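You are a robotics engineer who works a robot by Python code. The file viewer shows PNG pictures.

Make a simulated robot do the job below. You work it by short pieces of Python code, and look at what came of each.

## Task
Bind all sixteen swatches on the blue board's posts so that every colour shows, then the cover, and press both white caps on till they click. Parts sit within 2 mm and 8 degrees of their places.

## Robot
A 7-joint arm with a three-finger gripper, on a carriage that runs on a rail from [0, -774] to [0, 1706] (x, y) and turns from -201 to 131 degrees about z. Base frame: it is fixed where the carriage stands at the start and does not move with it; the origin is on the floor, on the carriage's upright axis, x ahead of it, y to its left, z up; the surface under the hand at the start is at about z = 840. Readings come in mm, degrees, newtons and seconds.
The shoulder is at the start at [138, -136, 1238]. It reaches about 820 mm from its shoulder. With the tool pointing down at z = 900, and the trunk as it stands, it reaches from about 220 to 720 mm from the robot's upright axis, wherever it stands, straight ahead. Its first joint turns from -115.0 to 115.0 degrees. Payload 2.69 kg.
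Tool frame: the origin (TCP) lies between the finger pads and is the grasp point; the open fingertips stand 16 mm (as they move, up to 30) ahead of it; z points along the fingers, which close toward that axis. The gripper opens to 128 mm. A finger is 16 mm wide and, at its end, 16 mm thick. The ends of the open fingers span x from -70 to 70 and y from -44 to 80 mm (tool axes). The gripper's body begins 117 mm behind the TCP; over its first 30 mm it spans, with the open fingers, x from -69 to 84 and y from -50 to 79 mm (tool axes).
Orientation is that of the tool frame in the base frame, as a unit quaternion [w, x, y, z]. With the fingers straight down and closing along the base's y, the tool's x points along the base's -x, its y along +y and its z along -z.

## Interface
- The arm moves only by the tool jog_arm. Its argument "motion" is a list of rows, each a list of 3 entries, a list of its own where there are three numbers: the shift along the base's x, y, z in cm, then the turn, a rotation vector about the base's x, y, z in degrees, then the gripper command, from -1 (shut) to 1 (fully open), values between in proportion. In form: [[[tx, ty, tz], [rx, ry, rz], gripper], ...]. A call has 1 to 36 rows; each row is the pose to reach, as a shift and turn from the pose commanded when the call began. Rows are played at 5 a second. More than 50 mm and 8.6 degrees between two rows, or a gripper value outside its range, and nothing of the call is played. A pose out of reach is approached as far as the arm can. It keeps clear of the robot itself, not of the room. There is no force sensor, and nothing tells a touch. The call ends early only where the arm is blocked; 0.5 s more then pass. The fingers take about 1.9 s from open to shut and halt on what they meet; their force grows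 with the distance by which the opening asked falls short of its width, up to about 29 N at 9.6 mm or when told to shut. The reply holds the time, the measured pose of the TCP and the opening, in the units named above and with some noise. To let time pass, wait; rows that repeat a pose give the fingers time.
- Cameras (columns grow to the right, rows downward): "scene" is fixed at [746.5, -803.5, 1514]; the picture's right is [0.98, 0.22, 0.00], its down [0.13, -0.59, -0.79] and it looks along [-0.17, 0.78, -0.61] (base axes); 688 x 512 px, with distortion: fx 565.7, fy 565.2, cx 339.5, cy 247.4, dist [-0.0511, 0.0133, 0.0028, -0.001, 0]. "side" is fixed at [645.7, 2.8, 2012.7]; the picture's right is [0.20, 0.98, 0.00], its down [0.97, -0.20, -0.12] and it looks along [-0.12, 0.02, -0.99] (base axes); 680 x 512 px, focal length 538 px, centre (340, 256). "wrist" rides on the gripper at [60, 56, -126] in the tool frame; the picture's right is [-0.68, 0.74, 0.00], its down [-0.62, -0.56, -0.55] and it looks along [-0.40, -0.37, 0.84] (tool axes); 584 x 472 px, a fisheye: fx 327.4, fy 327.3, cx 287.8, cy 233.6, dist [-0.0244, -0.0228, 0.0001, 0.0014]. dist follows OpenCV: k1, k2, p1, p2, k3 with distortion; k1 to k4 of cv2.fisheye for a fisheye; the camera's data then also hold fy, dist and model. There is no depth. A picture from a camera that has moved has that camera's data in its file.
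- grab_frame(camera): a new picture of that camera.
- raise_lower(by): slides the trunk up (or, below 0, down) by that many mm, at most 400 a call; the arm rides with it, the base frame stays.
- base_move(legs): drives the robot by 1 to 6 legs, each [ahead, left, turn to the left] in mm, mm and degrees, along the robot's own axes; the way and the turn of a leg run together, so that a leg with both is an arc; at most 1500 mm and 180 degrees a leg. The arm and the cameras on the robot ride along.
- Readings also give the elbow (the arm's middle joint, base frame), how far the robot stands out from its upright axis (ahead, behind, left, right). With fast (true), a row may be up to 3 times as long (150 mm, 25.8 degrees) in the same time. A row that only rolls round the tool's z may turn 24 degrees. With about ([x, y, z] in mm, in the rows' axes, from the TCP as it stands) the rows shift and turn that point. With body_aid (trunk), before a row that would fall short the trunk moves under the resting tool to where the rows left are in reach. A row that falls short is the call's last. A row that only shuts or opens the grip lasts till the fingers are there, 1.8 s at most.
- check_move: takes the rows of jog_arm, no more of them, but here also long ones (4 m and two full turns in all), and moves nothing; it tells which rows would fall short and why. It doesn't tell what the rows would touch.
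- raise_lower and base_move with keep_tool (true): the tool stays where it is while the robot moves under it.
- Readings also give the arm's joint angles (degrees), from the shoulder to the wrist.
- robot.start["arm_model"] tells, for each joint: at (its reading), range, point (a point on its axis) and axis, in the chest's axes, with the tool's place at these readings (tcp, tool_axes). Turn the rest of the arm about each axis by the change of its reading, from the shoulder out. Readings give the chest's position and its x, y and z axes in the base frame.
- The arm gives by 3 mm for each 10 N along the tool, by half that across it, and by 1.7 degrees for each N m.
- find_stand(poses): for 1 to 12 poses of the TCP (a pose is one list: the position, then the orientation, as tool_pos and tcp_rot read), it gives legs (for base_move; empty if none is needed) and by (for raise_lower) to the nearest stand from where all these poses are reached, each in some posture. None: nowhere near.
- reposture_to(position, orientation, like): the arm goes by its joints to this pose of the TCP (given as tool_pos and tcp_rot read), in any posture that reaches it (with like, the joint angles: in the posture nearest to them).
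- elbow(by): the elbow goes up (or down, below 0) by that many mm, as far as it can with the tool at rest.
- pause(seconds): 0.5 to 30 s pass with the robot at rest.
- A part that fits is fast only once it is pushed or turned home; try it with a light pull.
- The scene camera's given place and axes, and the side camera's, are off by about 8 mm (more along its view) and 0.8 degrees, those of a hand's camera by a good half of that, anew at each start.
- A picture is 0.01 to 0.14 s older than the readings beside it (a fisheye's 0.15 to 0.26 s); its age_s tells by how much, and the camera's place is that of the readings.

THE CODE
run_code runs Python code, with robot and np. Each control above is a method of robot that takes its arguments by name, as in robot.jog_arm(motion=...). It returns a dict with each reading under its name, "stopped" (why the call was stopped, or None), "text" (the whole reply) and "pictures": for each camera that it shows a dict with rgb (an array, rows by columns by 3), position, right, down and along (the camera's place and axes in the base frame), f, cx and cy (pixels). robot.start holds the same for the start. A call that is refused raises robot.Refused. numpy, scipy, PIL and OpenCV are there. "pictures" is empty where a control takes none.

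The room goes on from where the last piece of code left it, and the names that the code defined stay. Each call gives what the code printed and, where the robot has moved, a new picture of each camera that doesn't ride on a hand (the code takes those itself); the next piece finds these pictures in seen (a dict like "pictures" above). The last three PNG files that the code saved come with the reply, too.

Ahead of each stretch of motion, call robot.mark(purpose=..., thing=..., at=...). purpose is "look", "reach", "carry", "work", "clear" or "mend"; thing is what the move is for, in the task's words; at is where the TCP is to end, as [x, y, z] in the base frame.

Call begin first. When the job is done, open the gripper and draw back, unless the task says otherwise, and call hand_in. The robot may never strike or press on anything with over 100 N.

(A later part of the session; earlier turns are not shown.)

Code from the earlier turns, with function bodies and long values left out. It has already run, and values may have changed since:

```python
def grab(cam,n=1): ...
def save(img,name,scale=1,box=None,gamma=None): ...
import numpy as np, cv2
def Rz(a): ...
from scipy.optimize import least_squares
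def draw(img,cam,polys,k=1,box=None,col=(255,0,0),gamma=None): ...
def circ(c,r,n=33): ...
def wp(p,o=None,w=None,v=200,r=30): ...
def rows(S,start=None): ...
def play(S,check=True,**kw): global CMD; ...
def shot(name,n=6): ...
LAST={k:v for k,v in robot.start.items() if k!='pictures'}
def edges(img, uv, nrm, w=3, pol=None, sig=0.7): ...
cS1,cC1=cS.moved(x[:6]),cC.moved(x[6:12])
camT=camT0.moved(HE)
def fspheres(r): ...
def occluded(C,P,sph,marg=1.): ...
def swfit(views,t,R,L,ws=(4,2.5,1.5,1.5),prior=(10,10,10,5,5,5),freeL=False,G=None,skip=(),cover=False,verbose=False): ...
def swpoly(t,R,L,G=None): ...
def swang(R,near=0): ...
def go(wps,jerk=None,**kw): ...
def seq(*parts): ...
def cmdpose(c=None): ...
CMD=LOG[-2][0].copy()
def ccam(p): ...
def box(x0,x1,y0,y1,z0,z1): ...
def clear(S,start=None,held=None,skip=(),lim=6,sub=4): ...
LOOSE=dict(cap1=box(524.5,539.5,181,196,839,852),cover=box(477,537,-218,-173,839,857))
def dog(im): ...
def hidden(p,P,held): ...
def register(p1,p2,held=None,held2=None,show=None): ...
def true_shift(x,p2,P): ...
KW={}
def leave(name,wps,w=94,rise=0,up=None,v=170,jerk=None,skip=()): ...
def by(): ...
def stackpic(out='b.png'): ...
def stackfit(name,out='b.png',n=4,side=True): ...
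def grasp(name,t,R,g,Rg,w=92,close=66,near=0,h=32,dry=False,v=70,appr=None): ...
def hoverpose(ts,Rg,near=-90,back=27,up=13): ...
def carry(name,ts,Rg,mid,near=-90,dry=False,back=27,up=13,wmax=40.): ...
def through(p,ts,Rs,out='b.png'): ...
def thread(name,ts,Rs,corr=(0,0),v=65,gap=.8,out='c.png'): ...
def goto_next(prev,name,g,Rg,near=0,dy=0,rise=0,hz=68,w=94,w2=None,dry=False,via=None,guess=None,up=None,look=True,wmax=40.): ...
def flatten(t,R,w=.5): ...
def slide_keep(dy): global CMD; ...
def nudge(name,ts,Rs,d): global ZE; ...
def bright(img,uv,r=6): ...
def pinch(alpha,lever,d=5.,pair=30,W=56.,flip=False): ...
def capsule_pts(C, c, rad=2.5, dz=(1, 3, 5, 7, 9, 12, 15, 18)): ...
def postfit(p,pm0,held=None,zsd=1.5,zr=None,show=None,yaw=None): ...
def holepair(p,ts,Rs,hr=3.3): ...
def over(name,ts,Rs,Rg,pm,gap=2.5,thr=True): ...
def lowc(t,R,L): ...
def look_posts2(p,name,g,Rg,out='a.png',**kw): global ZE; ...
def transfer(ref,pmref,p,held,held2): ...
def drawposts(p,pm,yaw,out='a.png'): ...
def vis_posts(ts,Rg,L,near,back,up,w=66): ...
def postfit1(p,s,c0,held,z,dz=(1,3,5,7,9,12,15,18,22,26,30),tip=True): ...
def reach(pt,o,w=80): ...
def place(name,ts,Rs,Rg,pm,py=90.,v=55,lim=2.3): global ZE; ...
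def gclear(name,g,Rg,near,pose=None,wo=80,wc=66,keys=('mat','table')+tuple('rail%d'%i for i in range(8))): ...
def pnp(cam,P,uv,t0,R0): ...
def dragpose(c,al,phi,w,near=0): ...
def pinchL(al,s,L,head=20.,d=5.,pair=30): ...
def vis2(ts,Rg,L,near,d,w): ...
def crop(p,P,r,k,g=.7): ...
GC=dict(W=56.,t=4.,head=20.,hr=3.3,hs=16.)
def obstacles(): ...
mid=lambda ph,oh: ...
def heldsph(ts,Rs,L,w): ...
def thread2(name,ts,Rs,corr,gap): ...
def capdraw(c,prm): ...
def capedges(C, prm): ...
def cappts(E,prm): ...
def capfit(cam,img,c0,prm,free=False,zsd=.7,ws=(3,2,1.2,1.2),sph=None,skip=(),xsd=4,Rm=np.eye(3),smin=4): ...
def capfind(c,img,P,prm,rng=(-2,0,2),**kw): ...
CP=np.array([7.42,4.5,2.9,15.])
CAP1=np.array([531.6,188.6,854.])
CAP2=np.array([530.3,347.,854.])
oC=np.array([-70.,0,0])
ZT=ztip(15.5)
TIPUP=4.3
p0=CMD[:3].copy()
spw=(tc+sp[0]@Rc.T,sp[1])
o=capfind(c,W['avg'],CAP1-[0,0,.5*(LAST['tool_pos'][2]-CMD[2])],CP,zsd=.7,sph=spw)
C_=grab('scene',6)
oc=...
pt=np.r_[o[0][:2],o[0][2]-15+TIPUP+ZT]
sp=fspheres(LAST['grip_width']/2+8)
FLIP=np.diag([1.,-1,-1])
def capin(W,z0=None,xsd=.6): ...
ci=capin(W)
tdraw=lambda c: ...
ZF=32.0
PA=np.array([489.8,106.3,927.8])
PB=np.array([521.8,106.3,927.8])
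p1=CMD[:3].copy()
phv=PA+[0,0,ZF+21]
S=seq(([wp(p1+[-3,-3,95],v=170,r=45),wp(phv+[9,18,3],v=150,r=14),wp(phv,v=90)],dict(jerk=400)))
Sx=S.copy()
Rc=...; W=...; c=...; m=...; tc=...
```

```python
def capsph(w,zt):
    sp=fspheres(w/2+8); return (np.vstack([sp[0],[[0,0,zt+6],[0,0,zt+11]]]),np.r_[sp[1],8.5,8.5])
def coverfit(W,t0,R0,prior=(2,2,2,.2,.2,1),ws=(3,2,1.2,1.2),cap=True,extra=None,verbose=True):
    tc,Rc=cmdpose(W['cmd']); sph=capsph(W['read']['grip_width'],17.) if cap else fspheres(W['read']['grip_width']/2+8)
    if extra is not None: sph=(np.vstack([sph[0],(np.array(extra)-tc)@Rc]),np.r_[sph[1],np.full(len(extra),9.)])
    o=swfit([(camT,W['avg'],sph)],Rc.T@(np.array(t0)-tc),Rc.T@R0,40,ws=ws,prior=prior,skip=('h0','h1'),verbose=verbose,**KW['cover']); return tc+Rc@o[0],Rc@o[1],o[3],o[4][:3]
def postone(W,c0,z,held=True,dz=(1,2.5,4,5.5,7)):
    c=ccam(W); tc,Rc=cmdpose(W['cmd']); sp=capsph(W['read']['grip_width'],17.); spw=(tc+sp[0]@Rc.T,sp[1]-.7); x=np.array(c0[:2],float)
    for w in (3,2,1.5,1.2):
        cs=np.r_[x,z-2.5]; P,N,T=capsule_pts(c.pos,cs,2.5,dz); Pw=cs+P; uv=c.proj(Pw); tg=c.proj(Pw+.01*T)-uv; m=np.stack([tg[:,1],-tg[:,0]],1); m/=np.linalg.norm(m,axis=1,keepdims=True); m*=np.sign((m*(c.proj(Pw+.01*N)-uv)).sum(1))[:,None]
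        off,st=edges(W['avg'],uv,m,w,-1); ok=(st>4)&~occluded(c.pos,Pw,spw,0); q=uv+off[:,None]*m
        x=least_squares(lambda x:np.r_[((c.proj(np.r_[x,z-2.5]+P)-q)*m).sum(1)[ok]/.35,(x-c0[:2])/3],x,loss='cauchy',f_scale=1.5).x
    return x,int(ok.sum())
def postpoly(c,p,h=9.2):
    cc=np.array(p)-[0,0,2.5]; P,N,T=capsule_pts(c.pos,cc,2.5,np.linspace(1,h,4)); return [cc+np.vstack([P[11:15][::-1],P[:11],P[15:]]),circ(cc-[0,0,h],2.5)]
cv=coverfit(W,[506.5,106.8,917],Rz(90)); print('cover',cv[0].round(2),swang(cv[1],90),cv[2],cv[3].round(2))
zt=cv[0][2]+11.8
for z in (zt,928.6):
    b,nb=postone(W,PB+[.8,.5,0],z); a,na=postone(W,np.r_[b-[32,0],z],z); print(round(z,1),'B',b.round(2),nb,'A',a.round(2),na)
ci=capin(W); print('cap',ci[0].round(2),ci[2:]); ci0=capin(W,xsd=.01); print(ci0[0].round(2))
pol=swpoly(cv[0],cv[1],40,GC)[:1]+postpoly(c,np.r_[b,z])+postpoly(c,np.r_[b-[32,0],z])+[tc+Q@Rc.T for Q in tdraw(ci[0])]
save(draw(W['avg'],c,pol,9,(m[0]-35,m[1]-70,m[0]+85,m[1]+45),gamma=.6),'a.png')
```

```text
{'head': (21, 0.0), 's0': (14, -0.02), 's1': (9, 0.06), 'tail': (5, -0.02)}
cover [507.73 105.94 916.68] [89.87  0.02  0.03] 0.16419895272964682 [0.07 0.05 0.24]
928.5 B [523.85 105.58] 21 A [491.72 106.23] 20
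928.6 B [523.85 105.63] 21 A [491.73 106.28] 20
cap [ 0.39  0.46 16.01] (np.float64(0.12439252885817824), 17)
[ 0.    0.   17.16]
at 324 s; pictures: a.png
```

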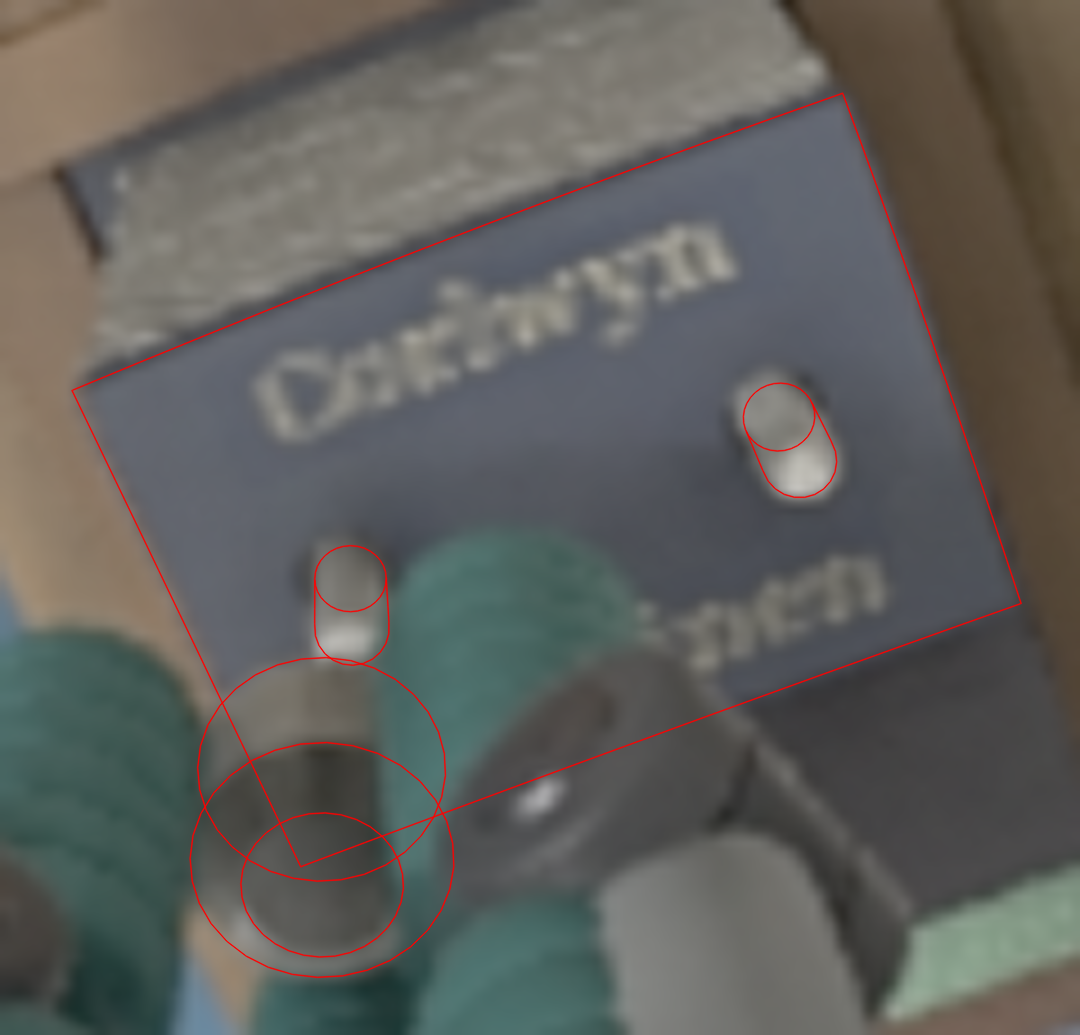

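```python
ZF=32.1; relA=np.array([-15.9,.05,12.2]); relB=np.array([16.1,-.05,12.2])
pa=cv[0]+relA; pv=pa+[0,0,ZF+2.5]
go([wp(pv+[0,0,7],v=50,r=5),wp(pv,v=30)],jerk=250)
W=shot('cap1_v',6); c=ccam(W); tc,Rc=cmdpose()
cv2_=coverfit(W,cv[0],cv[1],prior=(2,2,2,.2,.2,.4)); print('cover',cv2_[0].round(2),swang(cv2_[1],90),cv2_[2],cv2_[3].round(2))
b,nb=postone(W,cv2_[0]+relB,cv2_[0][2]+12.2); print('B',b.round(2),nb,'rel',(b-cv2_[0][:2]).round(2))
print('post minus cap foot',(cv2_[0]+relA-(tc+[0,0,-ZF])).round(2))
m=c.proj(pa).astype(int); save(draw(W['avg'],c,swpoly(cv2_[0],cv2_[1],40,GC)[:1]+postpoly(c,cv2_[0]+relA)+postpoly(c,cv2_[0]+relB),8,(m[0]-40,m[1]-75,m[0]+90,m[1]+40),gamma=.6),'a.png')
```

```text
t 325.1 pos [491.0, 107.4, 962.3] d [-0.8  1.4 -1.2] do [-0.21 -0.04 -0.25] w 14.8 q [84.8, -113.4, 60.5, 67.5, -16.5, 60.6, 82.0] base [-2.0, 42.3, -0.8] chz 1246.7  
{'head': (21, 0.05), 's0': (14, -0.0), 's1': (4, 0.01), 'tail': (2, -0.0)}
cover [506.02 106.05 916.67] [89.73  0.    0.03] 0.14303491360396972 [0.08 0.05 0.25]
B [522.18 105.78] 14 rel [16.16 -0.27]
post minus cap foot [-1.7   0.11 -2.52]
at 325 s; pictures: scene, side, a.png
```

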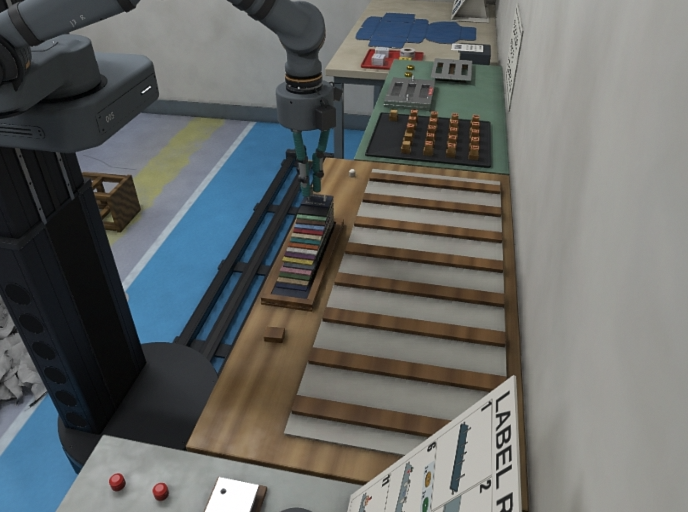

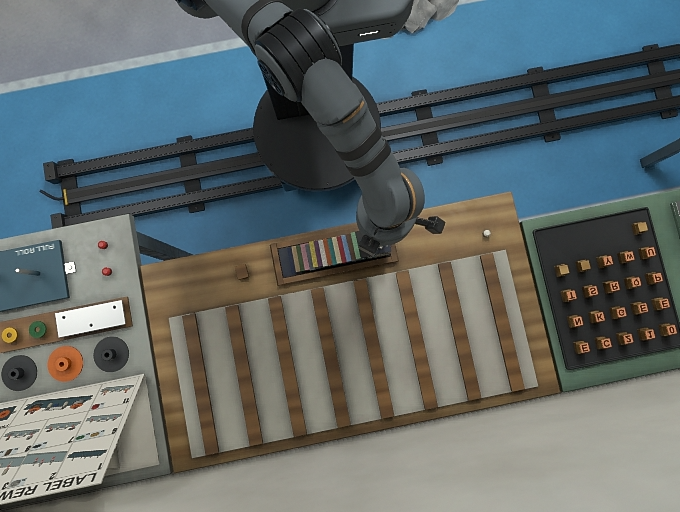

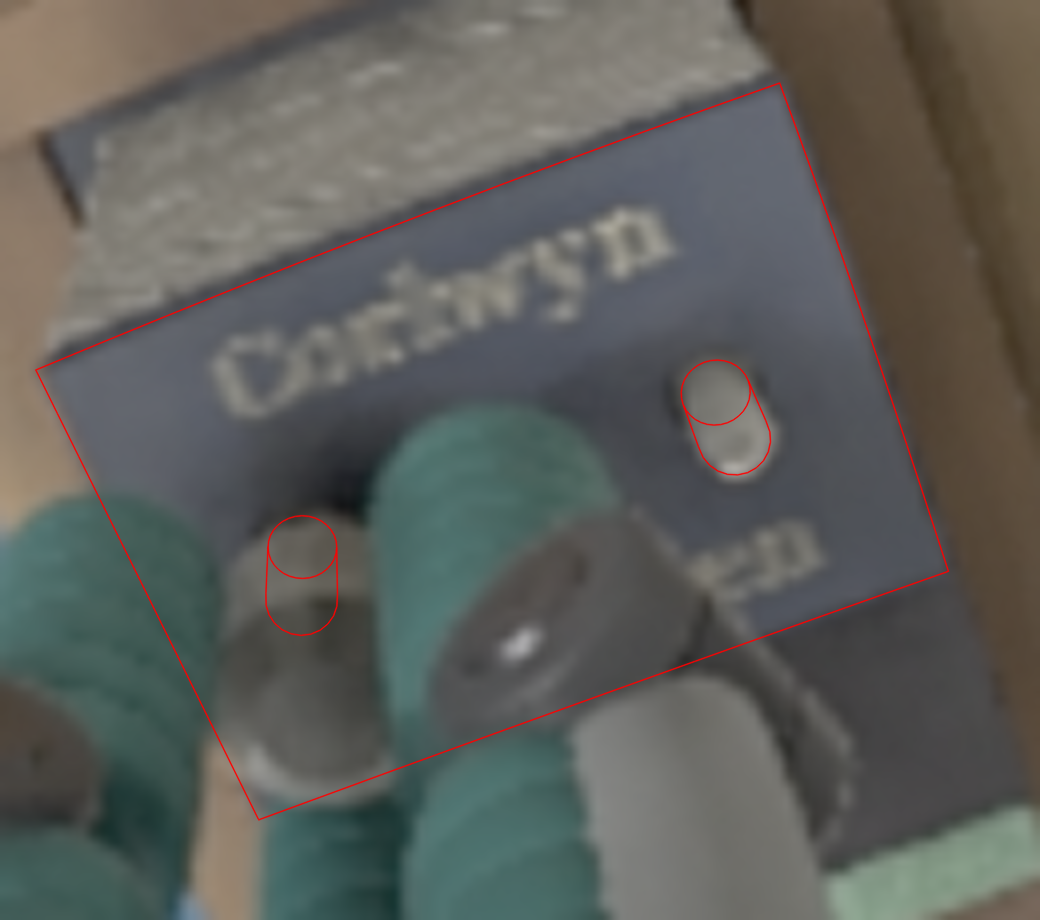

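```python
p=CMD[:3]+[-1.3,.1,0]; zc=cv2_[0][2]
robot.mark(purpose='carry',thing='white cap',at=[float(p[0]),float(p[1]),float(zc+ZF+4)])
go([wp(p+[0,0,-1.2],v=15,r=1),wp([p[0],p[1],zc+ZF+4],v=18)],jerk=200)
def capstate(name,cv,extra=None,rel=None):
    W=shot(name,6); c=ccam(W); tc,Rc=cmdpose()
    best=None
    for dz in (0,-2,2):
        g=cv[0]+[0,0,dz]; k=coverfit(W,g,cv[1],prior=(2,2,3,.2,.2,.4),extra=extra,verbose=False)
        if best is None or k[2]<best[2]: best=k
    ci=capin(W,xsd=.01); foot=tc+Rc@(ci[0]+[0,0,15]); k=best
    print('cover',k[0].round(2),round(k[2],2),'| cap top in tool',ci[0][2].round(2),'| foot above cover',(foot[2]-k[0][2]).round(2),'| post minus cap',(k[0]+rel-foot)[:2].round(2))
    m=c.proj(foot).astype(int); save(draw(W['avg'],c,swpoly(k[0],k[1],40,GC)[:1]+[tc+Q@Rc.T for Q in tdraw(ci[0])][2:],6,(m[0]-95,m[1]-75,m[0]+95,m[1]+60),gamma=.6),'a.png')
    C_=grab('scene',6); save(C_['avg'],'b.png',14,(288,175,348,225),gamma=.7)
    return k,ci
k,ci=capstate('cap1_in',cv2_,rel=relA)
```

```text
t 326.1 pos [490.2, 105.9, 952.1] d [-0.3 -0.2 -0.7] do [-0.21 -0.04 -0.25] w 14.8 q [85.2, -113.7, 61.6, 67.7, -16.0, 59.0, 82.4] base [-2.0, 42.3, -0.8] chz 1246.7  
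cover [506.46 106.36 915.3 ] 0.13 | cap top in tool 17.25 | foot above cover 5.22 | post minus cap [0.03 0.32]
at 326 s; pictures: scene, side, a.png, b.png
```

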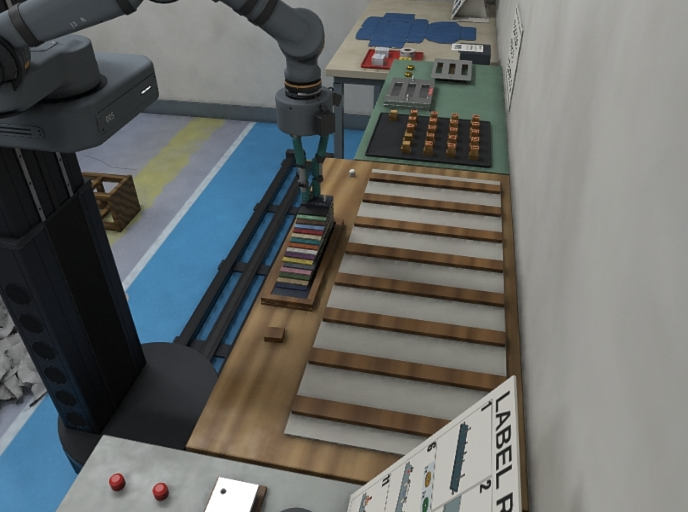

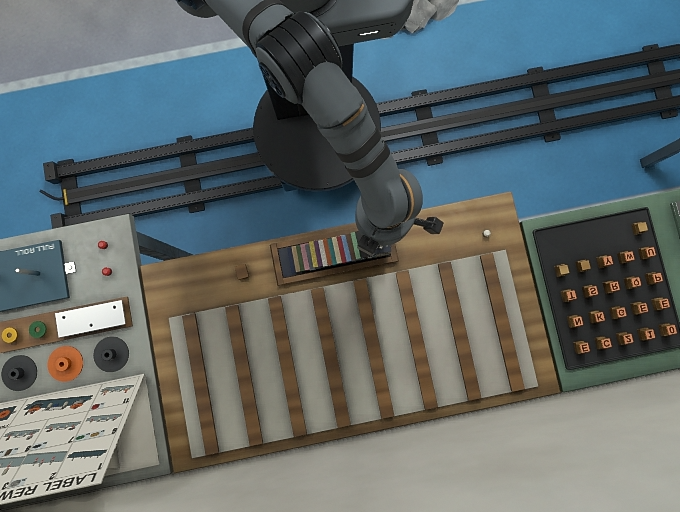

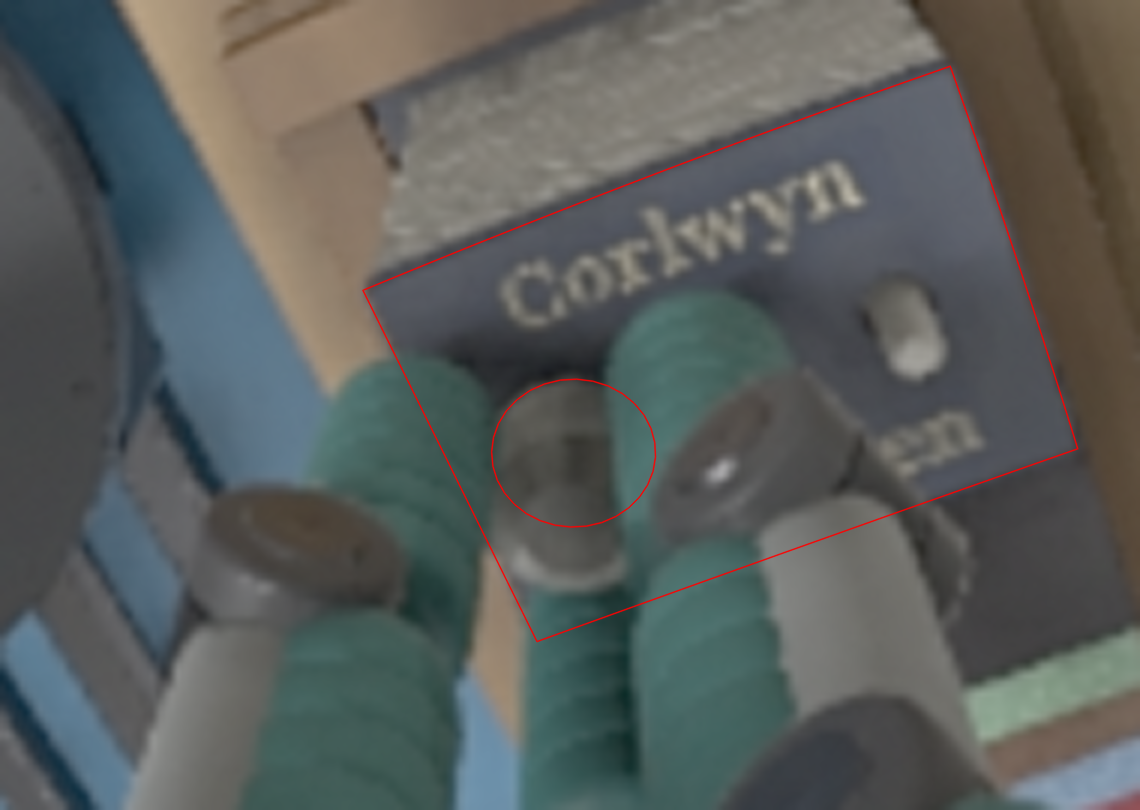

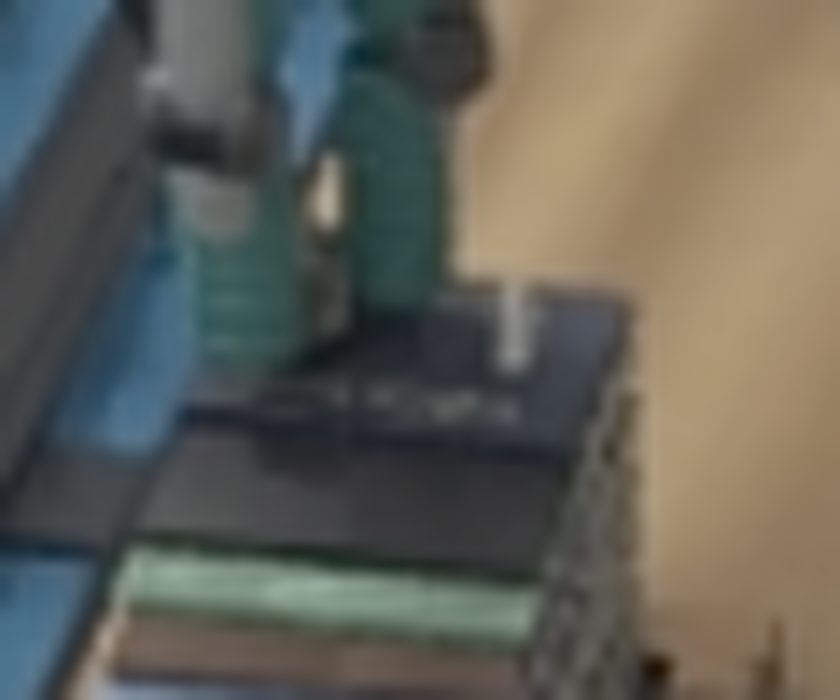

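```python
pf=CMD[:3]+[0,.2,-11.5]
robot.mark(purpose='work',thing='white cap',at=[float(pf[0]),float(pf[1]),float(916.2+ZF)])
go([wp(pf,v=12)],jerk=200)
k,ci=capstate('cap1_press',(k[0]+[0,0,-6],k[1]),rel=relA)
```

```text
t 327.4 pos [490.4, 107.2, 950.8] d [-0.1  0.9  9.5] do [-0.37  0.04 -0.73] w 14.8 q [85.3, -113.9, 62.0, 67.6, -15.9, 58.1, 82.8] base [-2.0, 42.3, -0.8] chz 1246.7  
cover [506.23 106.2  905.89] 0.22 | cap top in tool 17.03 | foot above cover 3.34 | post minus cap [-0.2  -0.04]
at 327 s; pictures: scene, side, a.png, b.png
```

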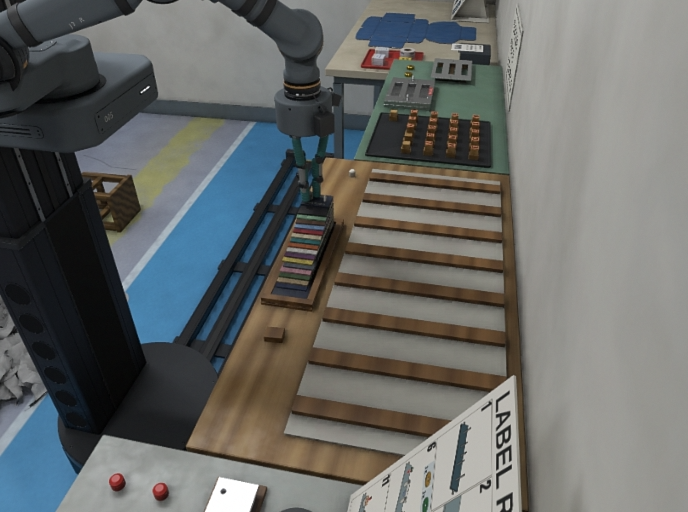

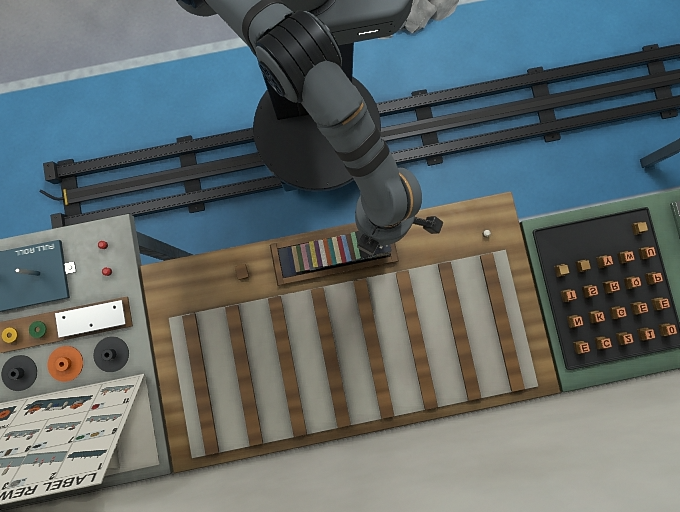

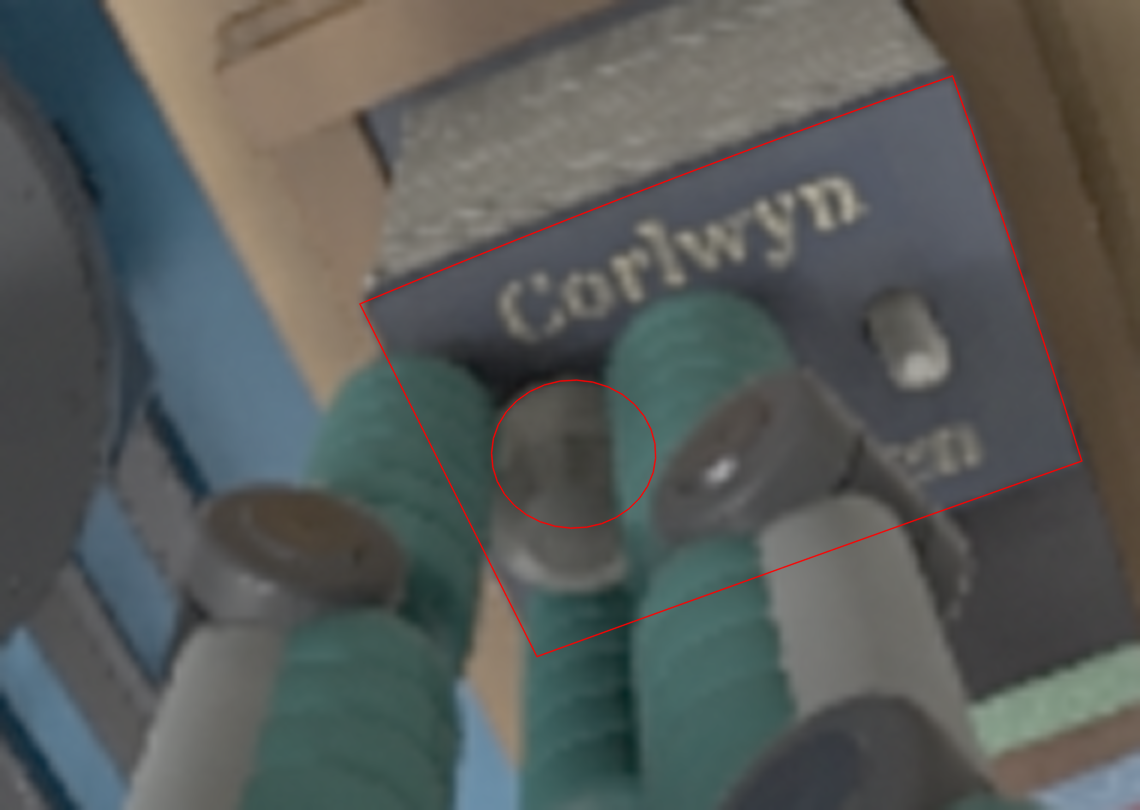

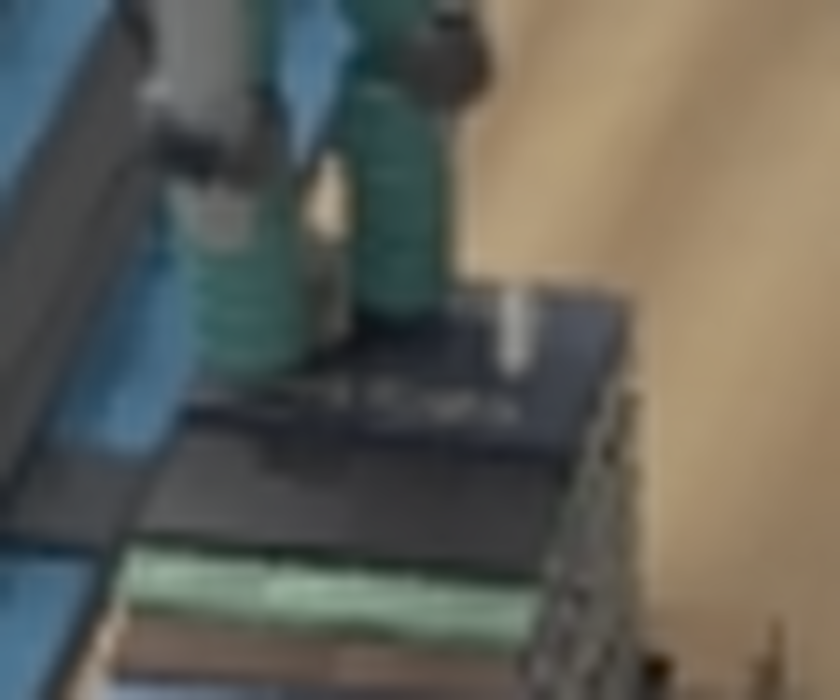

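```python
pl=np.r_[CMD[:2],954.5]
robot.mark(purpose='work',thing='white cap',at=[float(a) for a in pl])
go([wp(pl,v=18)],jerk=200)
k,ci=capstate('cap1_pull',(np.r_[k[0][:2],917.5],k[1]),rel=relA)
```

```text
t 328.7 pos [490.5, 105.3, 953.1] d [-0.  -1.  -1.4] do [-0.21 -0.23 -0.12] w 14.8 q [84.4, -113.1, 61.6, 67.8, -16.1, 59.2, 82.4] base [-2.0, 42.3, -0.8] chz 1247.4  
cover [506.19 106.2  919.12] 0.16 | cap top in tool 16.78 | foot above cover 3.6 | post minus cap [-0.24 -0.04]
at 329 s; pictures: scene, side, a.png, b.png
```

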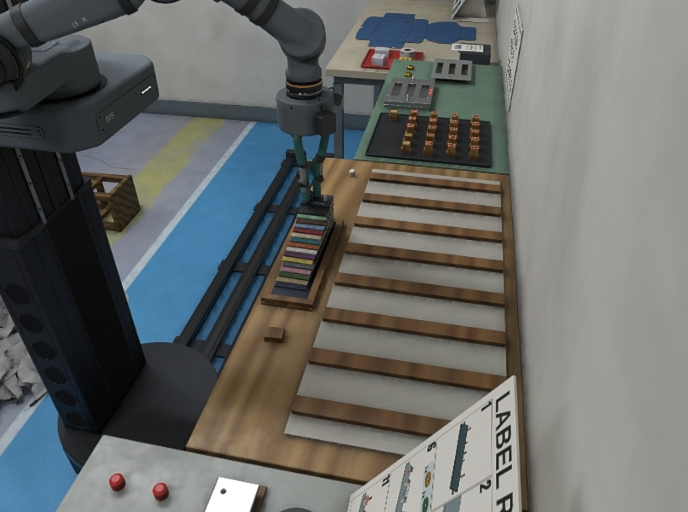

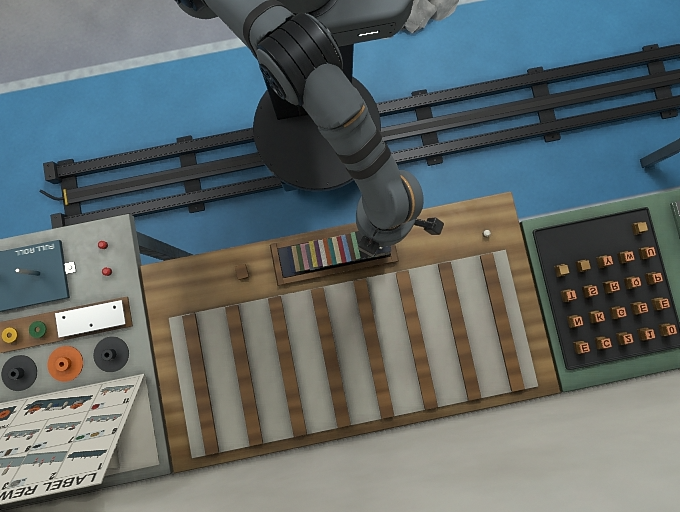

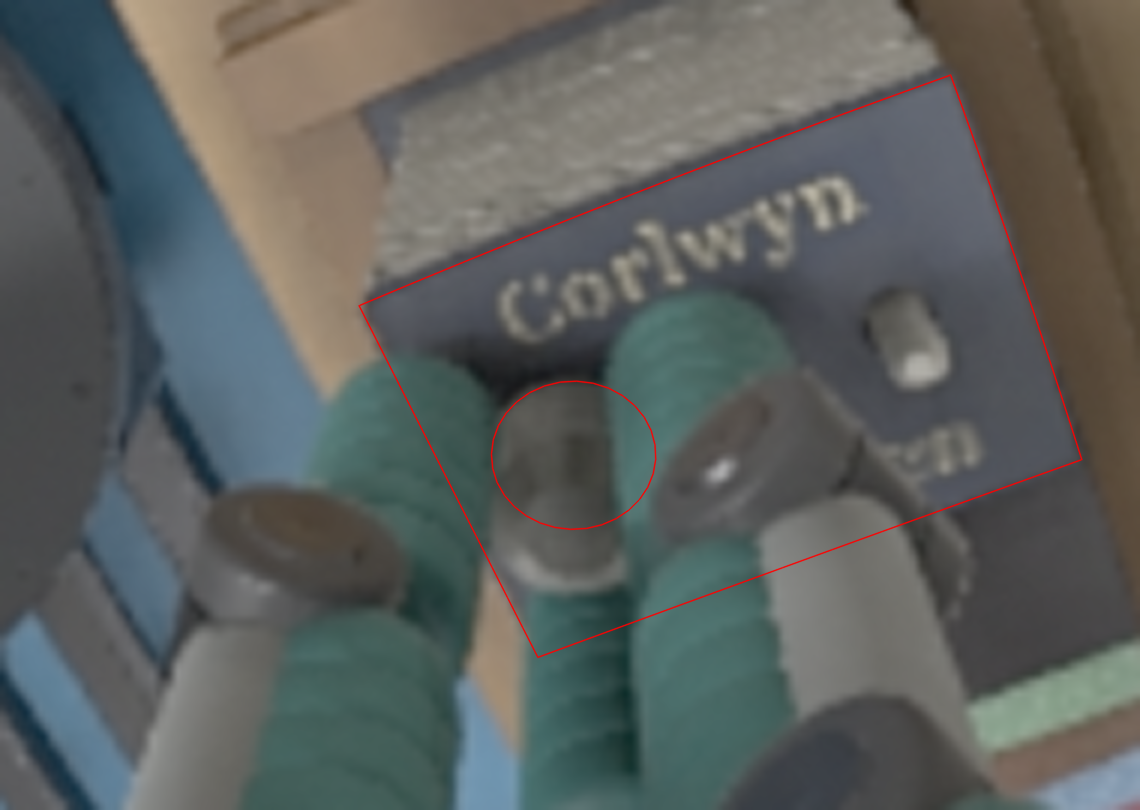

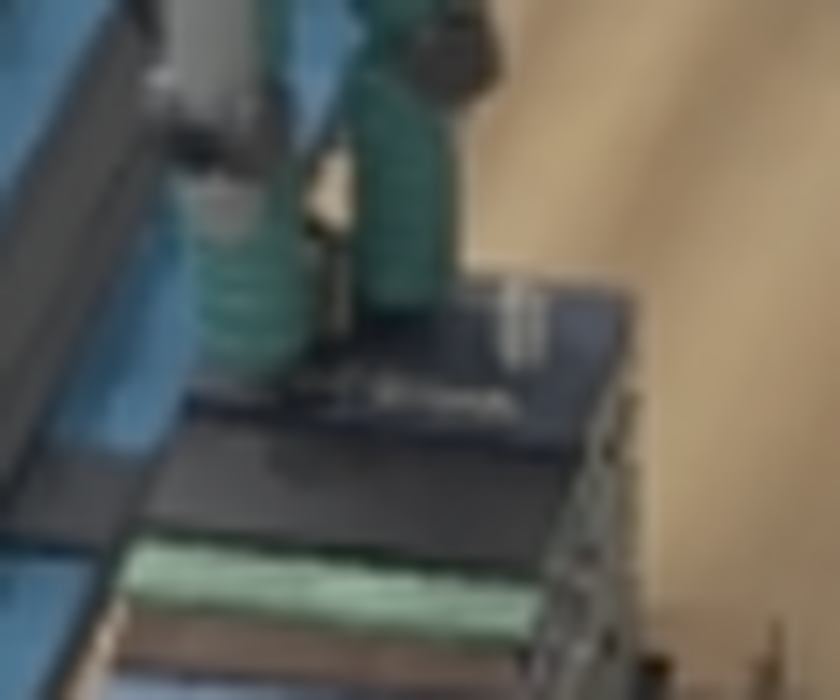

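```python
LOOSE['capA']=box(482.3,497.3,98.8,113.8,916,935)
pt=np.r_[CAP2[:2],839+TIPUP+ZT]; phv=pt+[0,0,34]; p0=np.r_[CMD[:2],951.6]
S=seq([wp(p0,v=18)],25.,([wp([p0[0],p0[1],984],v=120,r=14),wp([520,300,965],oC,36,v=220,r=45),wp(phv,oC,36,v=180)],dict(jerk=600)))
kk=[i for i,s in enumerate(S) if s[6]==25][0]
O_=LOOSE.pop('capA'); c=clear(S[kk:],S[kk],lim=8); LOOSE['capA']=O_; c2=clear(S[kk:],S[kk],lim=5); tx=robot.check_move(motion=rows(np.vstack([S,np.r_[pt,oC,36]])))['text']; print(len(S),tx); print(S.round(0))
if 'every row' in tx and all(v[0]>2 for v in c2.values()):
    robot.mark(purpose='clear',thing='white cap',at=[float(a) for a in p0]); play(S[:kk+1],check=False)
    robot.mark(purpose='reach',thing='white cap',at=[float(a) for a in pt]); play(S[kk+1:])
    W=shot('cap2_h',5); c=ccam(W); tc,Rc=cmdpose(); sp=fspheres(LAST['grip_width']/2+8); spw=(tc+sp[0]@Rc.T,sp[1])
    o=capfind(c,W['avg'],CAP2-[0,0,.5*(LAST['tool_pos'][2]-CMD[2])],CP,zsd=.7,sph=spw); print(o)
    save(draw(W['avg'],c,capdraw(o[0],CP),2,gamma=.8),'a.png')
    C_=grab('scene',6); save(draw(C_['avg'],cC1,swpoly(np.array([505.8,106.3,916.2]),Rz(90),40,GC)[:1]+capdraw(np.array([489.8,106.3,934.6]),CP),14,(285,172,350,230),gamma=.8),'b.png')
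```

```text
clearance: {'postB': (2.4, 'f1', 0), 'stack': (6.0, 'f1', 0)}
clearance: {'postB': (2.4, 'f1', 0), 'capA': (1.6, 'f2', 0)}
15 every row is in reach
[[491. 106. 953. -70.   0.   0.   3.]
 [491. 106. 952. -70.   0.   0.   3.]
 [491. 106. 952. -70.   0.   0.  25.]
 [491. 106. 959. -70.   0.   0.  25.]
 [491. 108. 978. -70.   0.   0.  25.]
 [493. 124. 982. -70.   0.   0.  26.]
 [498. 156. 979. -70.   0.   0.  28.]
 [504. 197. 975. -70.   0.   0.  30.]
 [511. 239. 971. -70.   0.   0.  33.]
 [517. 280. 964. -70.   0.   0.  35.]
 [523. 312. 946. -70.   0.   0.  36.]
 [527. 332. 924. -70.   0.   0.  36.]
 [529. 342. 912. -70.   0.   0.  36.]
 [530. 346. 907. -70.   0.   0.  36.]
 [530. 347. 906. -70.   0.   0.  36.]]
at 329 s; pictures: scene, side
```

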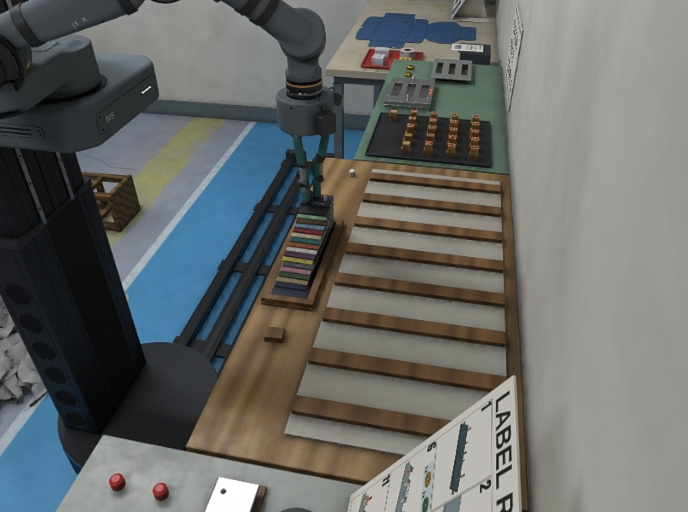

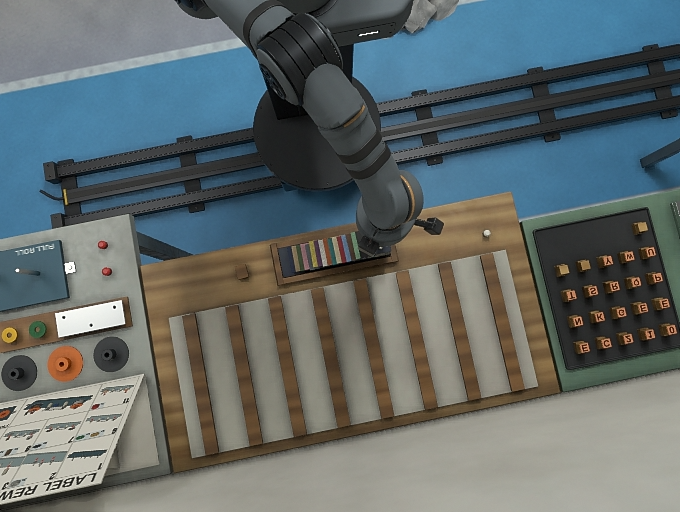

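```python
robot.mark(purpose='clear',thing='white cap',at=[float(a) for a in p0]); play(S[:kk+1],check=False)
robot.mark(purpose='reach',thing='white cap',at=[float(a) for a in pt]); play(S[kk+1:])
W=shot('cap2_h',5); c=ccam(W); tc,Rc=cmdpose(); sp=fspheres(LAST['grip_width']/2+8); spw=(tc+sp[0]@Rc.T,sp[1])
o=capfind(c,W['avg'],CAP2-[0,0,.5*(LAST['tool_pos'][2]-CMD[2])],CP,zsd=.7,sph=spw); print(o)
save(draw(W['avg'],c,capdraw(o[0],CP),2,gamma=.8),'a.png')
C_=grab('scene',6); save(np.hstack([np.array(draw(C_['avg'],cC1,pl,11,(290,175,345,230),gamma=.8)) for pl in ([],swpoly(np.array([505.8,106.3,916.2]),Rz(90),40,GC)[:1]+capdraw(np.array([489.8,106.3,934.6]),CP))]),'b.png')
```

```text
t 329.7 pos [490.7, 106.5, 951.2] d [ 0.2  0.2 -0.4] do [-0.21 -0.04 -0.25] w 24.8 q [84.8, -113.3, 61.7, 67.9, -15.8, 58.6, 82.5] base [-2.0, 42.4, -0.8] chz 1247.5  
t 332.5 pos [530.0, 346.7, 905.7] d [-0.3 -0.3 -0.1] do [-0.21  0.06 -0.32] w 34.7 q [31.3, -81.1, 79.7, 38.0, -20.7, 73.0, 99.3] base [-2.0, 42.3, -0.8] chz 1245.1  
(array([530.73042667, 347.76179409, 853.94157592]), array([ 7.42000152,  4.49998715,  2.90000554, 14.99999932]), np.float64(0.2243870715804847), 45)
at 332 s; pictures: scene, side, a.png, b.png
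```

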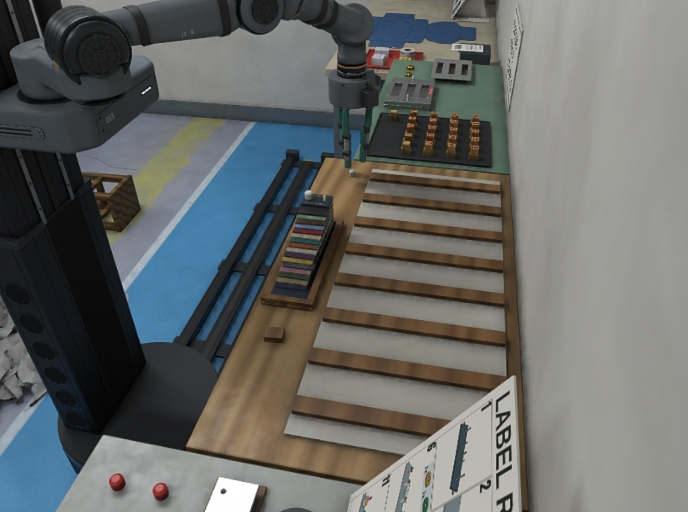

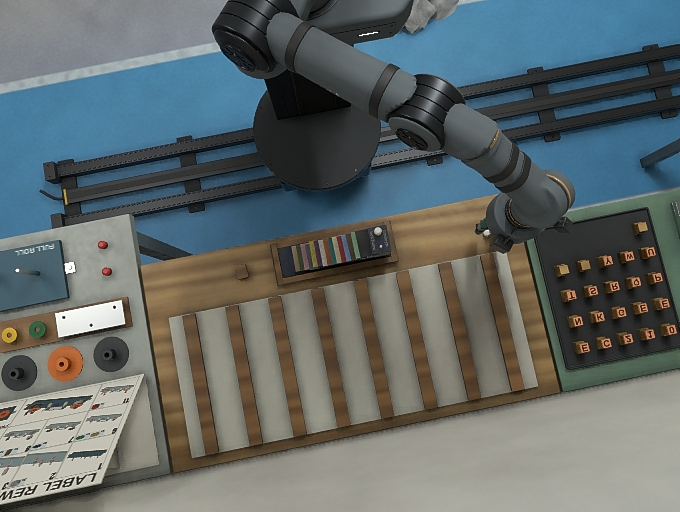

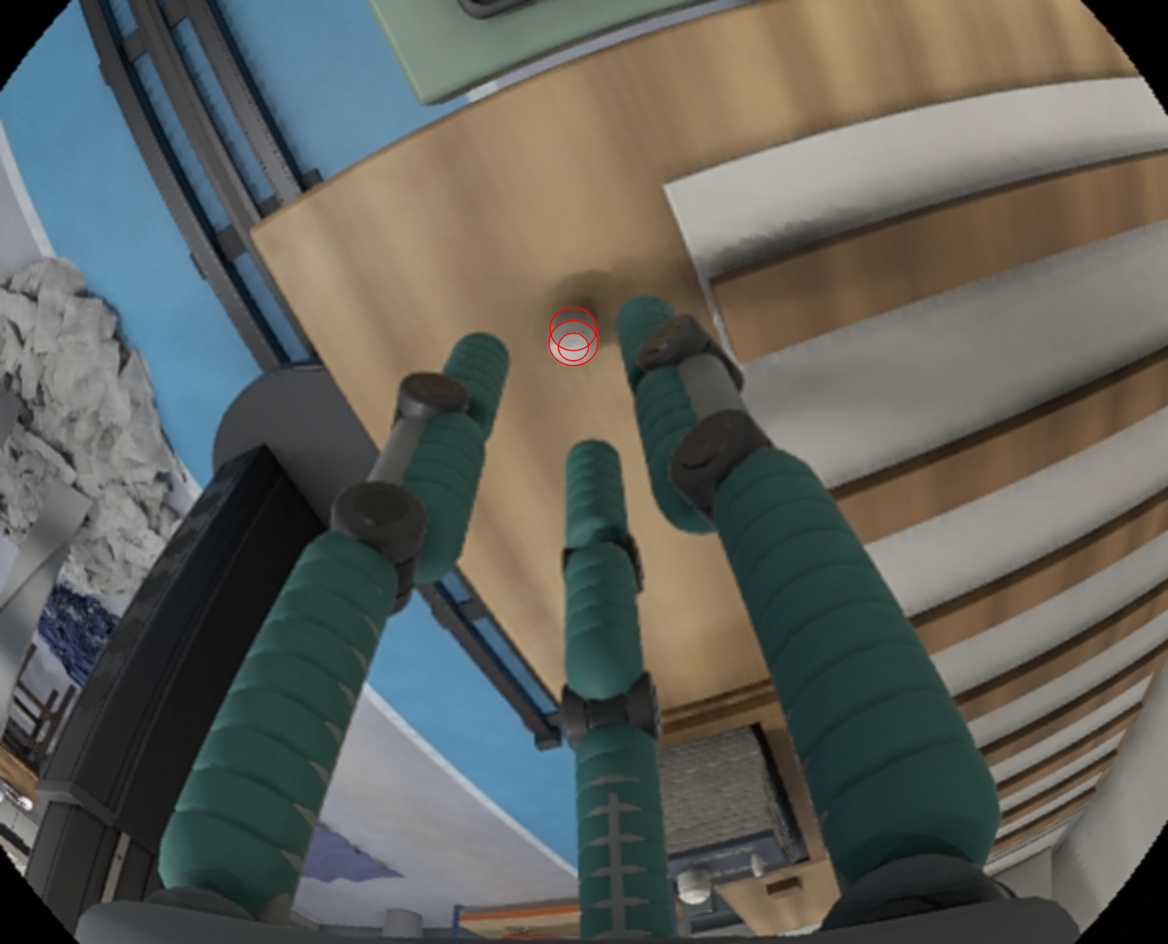

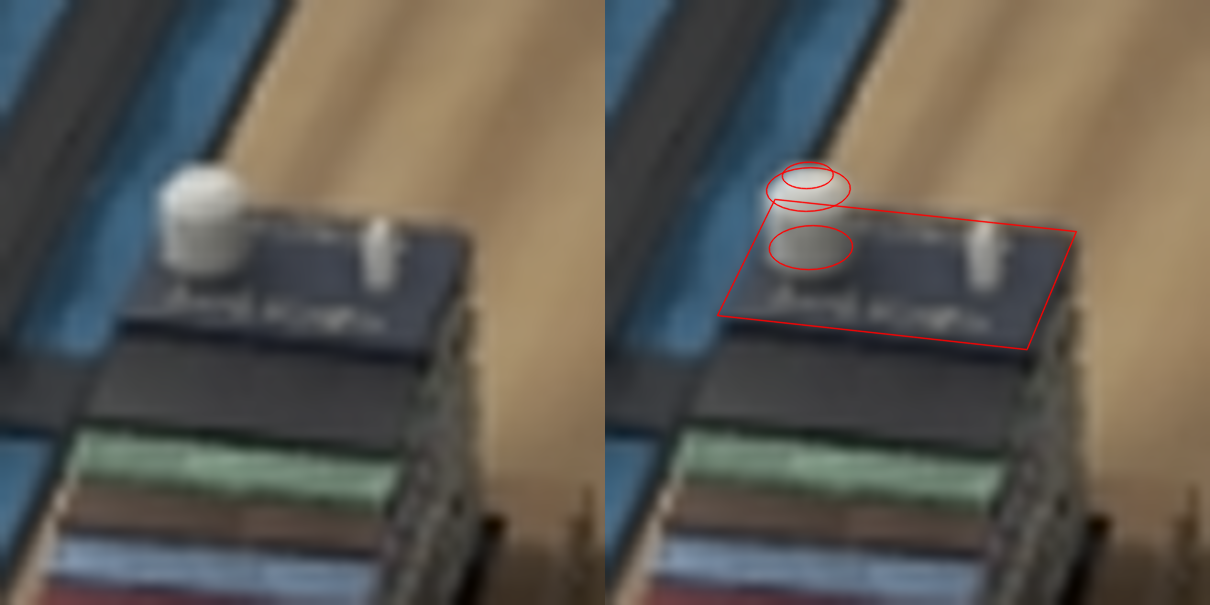

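```python
pt=np.r_[o[0][:2],o[0][2]-15+TIPUP+ZT]
robot.mark(purpose='reach',thing='white cap',at=[float(a) for a in pt])
play(seq([wp(pt+[0,0,14],oC,None,v=90,r=8),wp(pt,v=45)],3.))
W=shot('cap2_g',5); ci=capin(W); ci0=capin(W,xsd=.01); print('cap top in tool',ci[0].round(2),ci[2:],ci0[0].round(2))
m=camT.proj(ci[0]).astype(int); save(np.hstack([np.array(draw(W['avg'],camT,pl,8,(m[0]-36,m[1]-50,m[0]+36,m[1]+40),gamma=.7)) for pl in ([],tdraw(ci0[0]))]),'b.png')
if 14<LAST['grip_width']<15.8 and 15<ci0[0][2]<20.5:
    LOOSE.pop('cap2',None); ZF=ci0[0][2]+15; p1=CMD[:3].copy(); phv=PB+[0,0,ZF+23]
    S=seq(([wp(p1+[0,-10,75],v=170,r=45),wp(phv+[1,50,3],v=220,r=30),wp(phv,v=150)],dict(jerk=400)))
    Sx=S.copy(); Sx[:,6]=14.8; Sx[:,2]-=4; c=clear(Sx,np.r_[CMD[:6],14.8],lim=14)
    if all(v[0]>8 or v[2]==0 for v in c.values()):
        robot.mark(purpose='carry',thing='white cap',at=[float(a) for a in PB+[0,0,ZF-8.3]]); play(S)
        W=shot('cap2_p',8); c=ccam(W); tc,Rc=cmdpose(); exA=[[489.8,106.3,z] for z in (922,926,930)]
        cv=coverfit(W,[506.2,106.3,916.7],Rz(89.8),extra=exA); print('cover',cv[0].round(2),swang(cv[1],90),cv[2],cv[3].round(2))
        b,nb=postone(W,cv[0]+relB,cv[0][2]+12.2); print('B',b.round(2),nb,'rel',(b-cv[0][:2]).round(2))
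        m=c.proj(PB).astype(int); save(draw(W['avg'],c,swpoly(cv[0],cv[1],40,GC)[:1]+postpoly(c,np.r_[b,cv[0][2]+12.2])+capdraw(cv[0]+[-15.9,.05,18.4],CP),8,(m[0]-95,m[1]-60,m[0]+45,m[1]+60),gamma=.6),'a.png')
```

```text
t 334.4 pos [528.2, 346.9, 871.3] d [-2.5 -0.9 -0.4] do [-0.21 -0.01 -0.41] w 14.8 q [29.5, -79.3, 84.2, 36.6, -19.4, 69.4, 100.4] base [-2.0, 42.3, -0.8] chz 1245.1  
cap top in tool [ 0.17 -0.17 15.32] (np.float64(0.524146404293406), 15) [ 0.   -0.   15.42]
clearance: {'table': (5.2, 'f1', 0)}
t 337.2 pos [521.7, 104.9, 981.2] d [-0.1 -1.4 -0. ] do [-0.21  0.03 -0.16] w 14.8 q [78.0, -105.3, 60.8, 62.1, -18.3, 66.9, 78.7] base [-2.0, 42.3, -0.8] chz 1248.4  
{'head': (21, -0.04), 's0': (7, -0.01), 's1': (5, -0.03)}
cover [505.07 106.55 917.79] [89.77 -0.    0.01] 0.17749281804990416 [0.09 0.13 0.43]
B [521.13 106.54] 17 rel [16.06 -0.01]
at 337 s; pictures: scene, side, b.png, a.png
```

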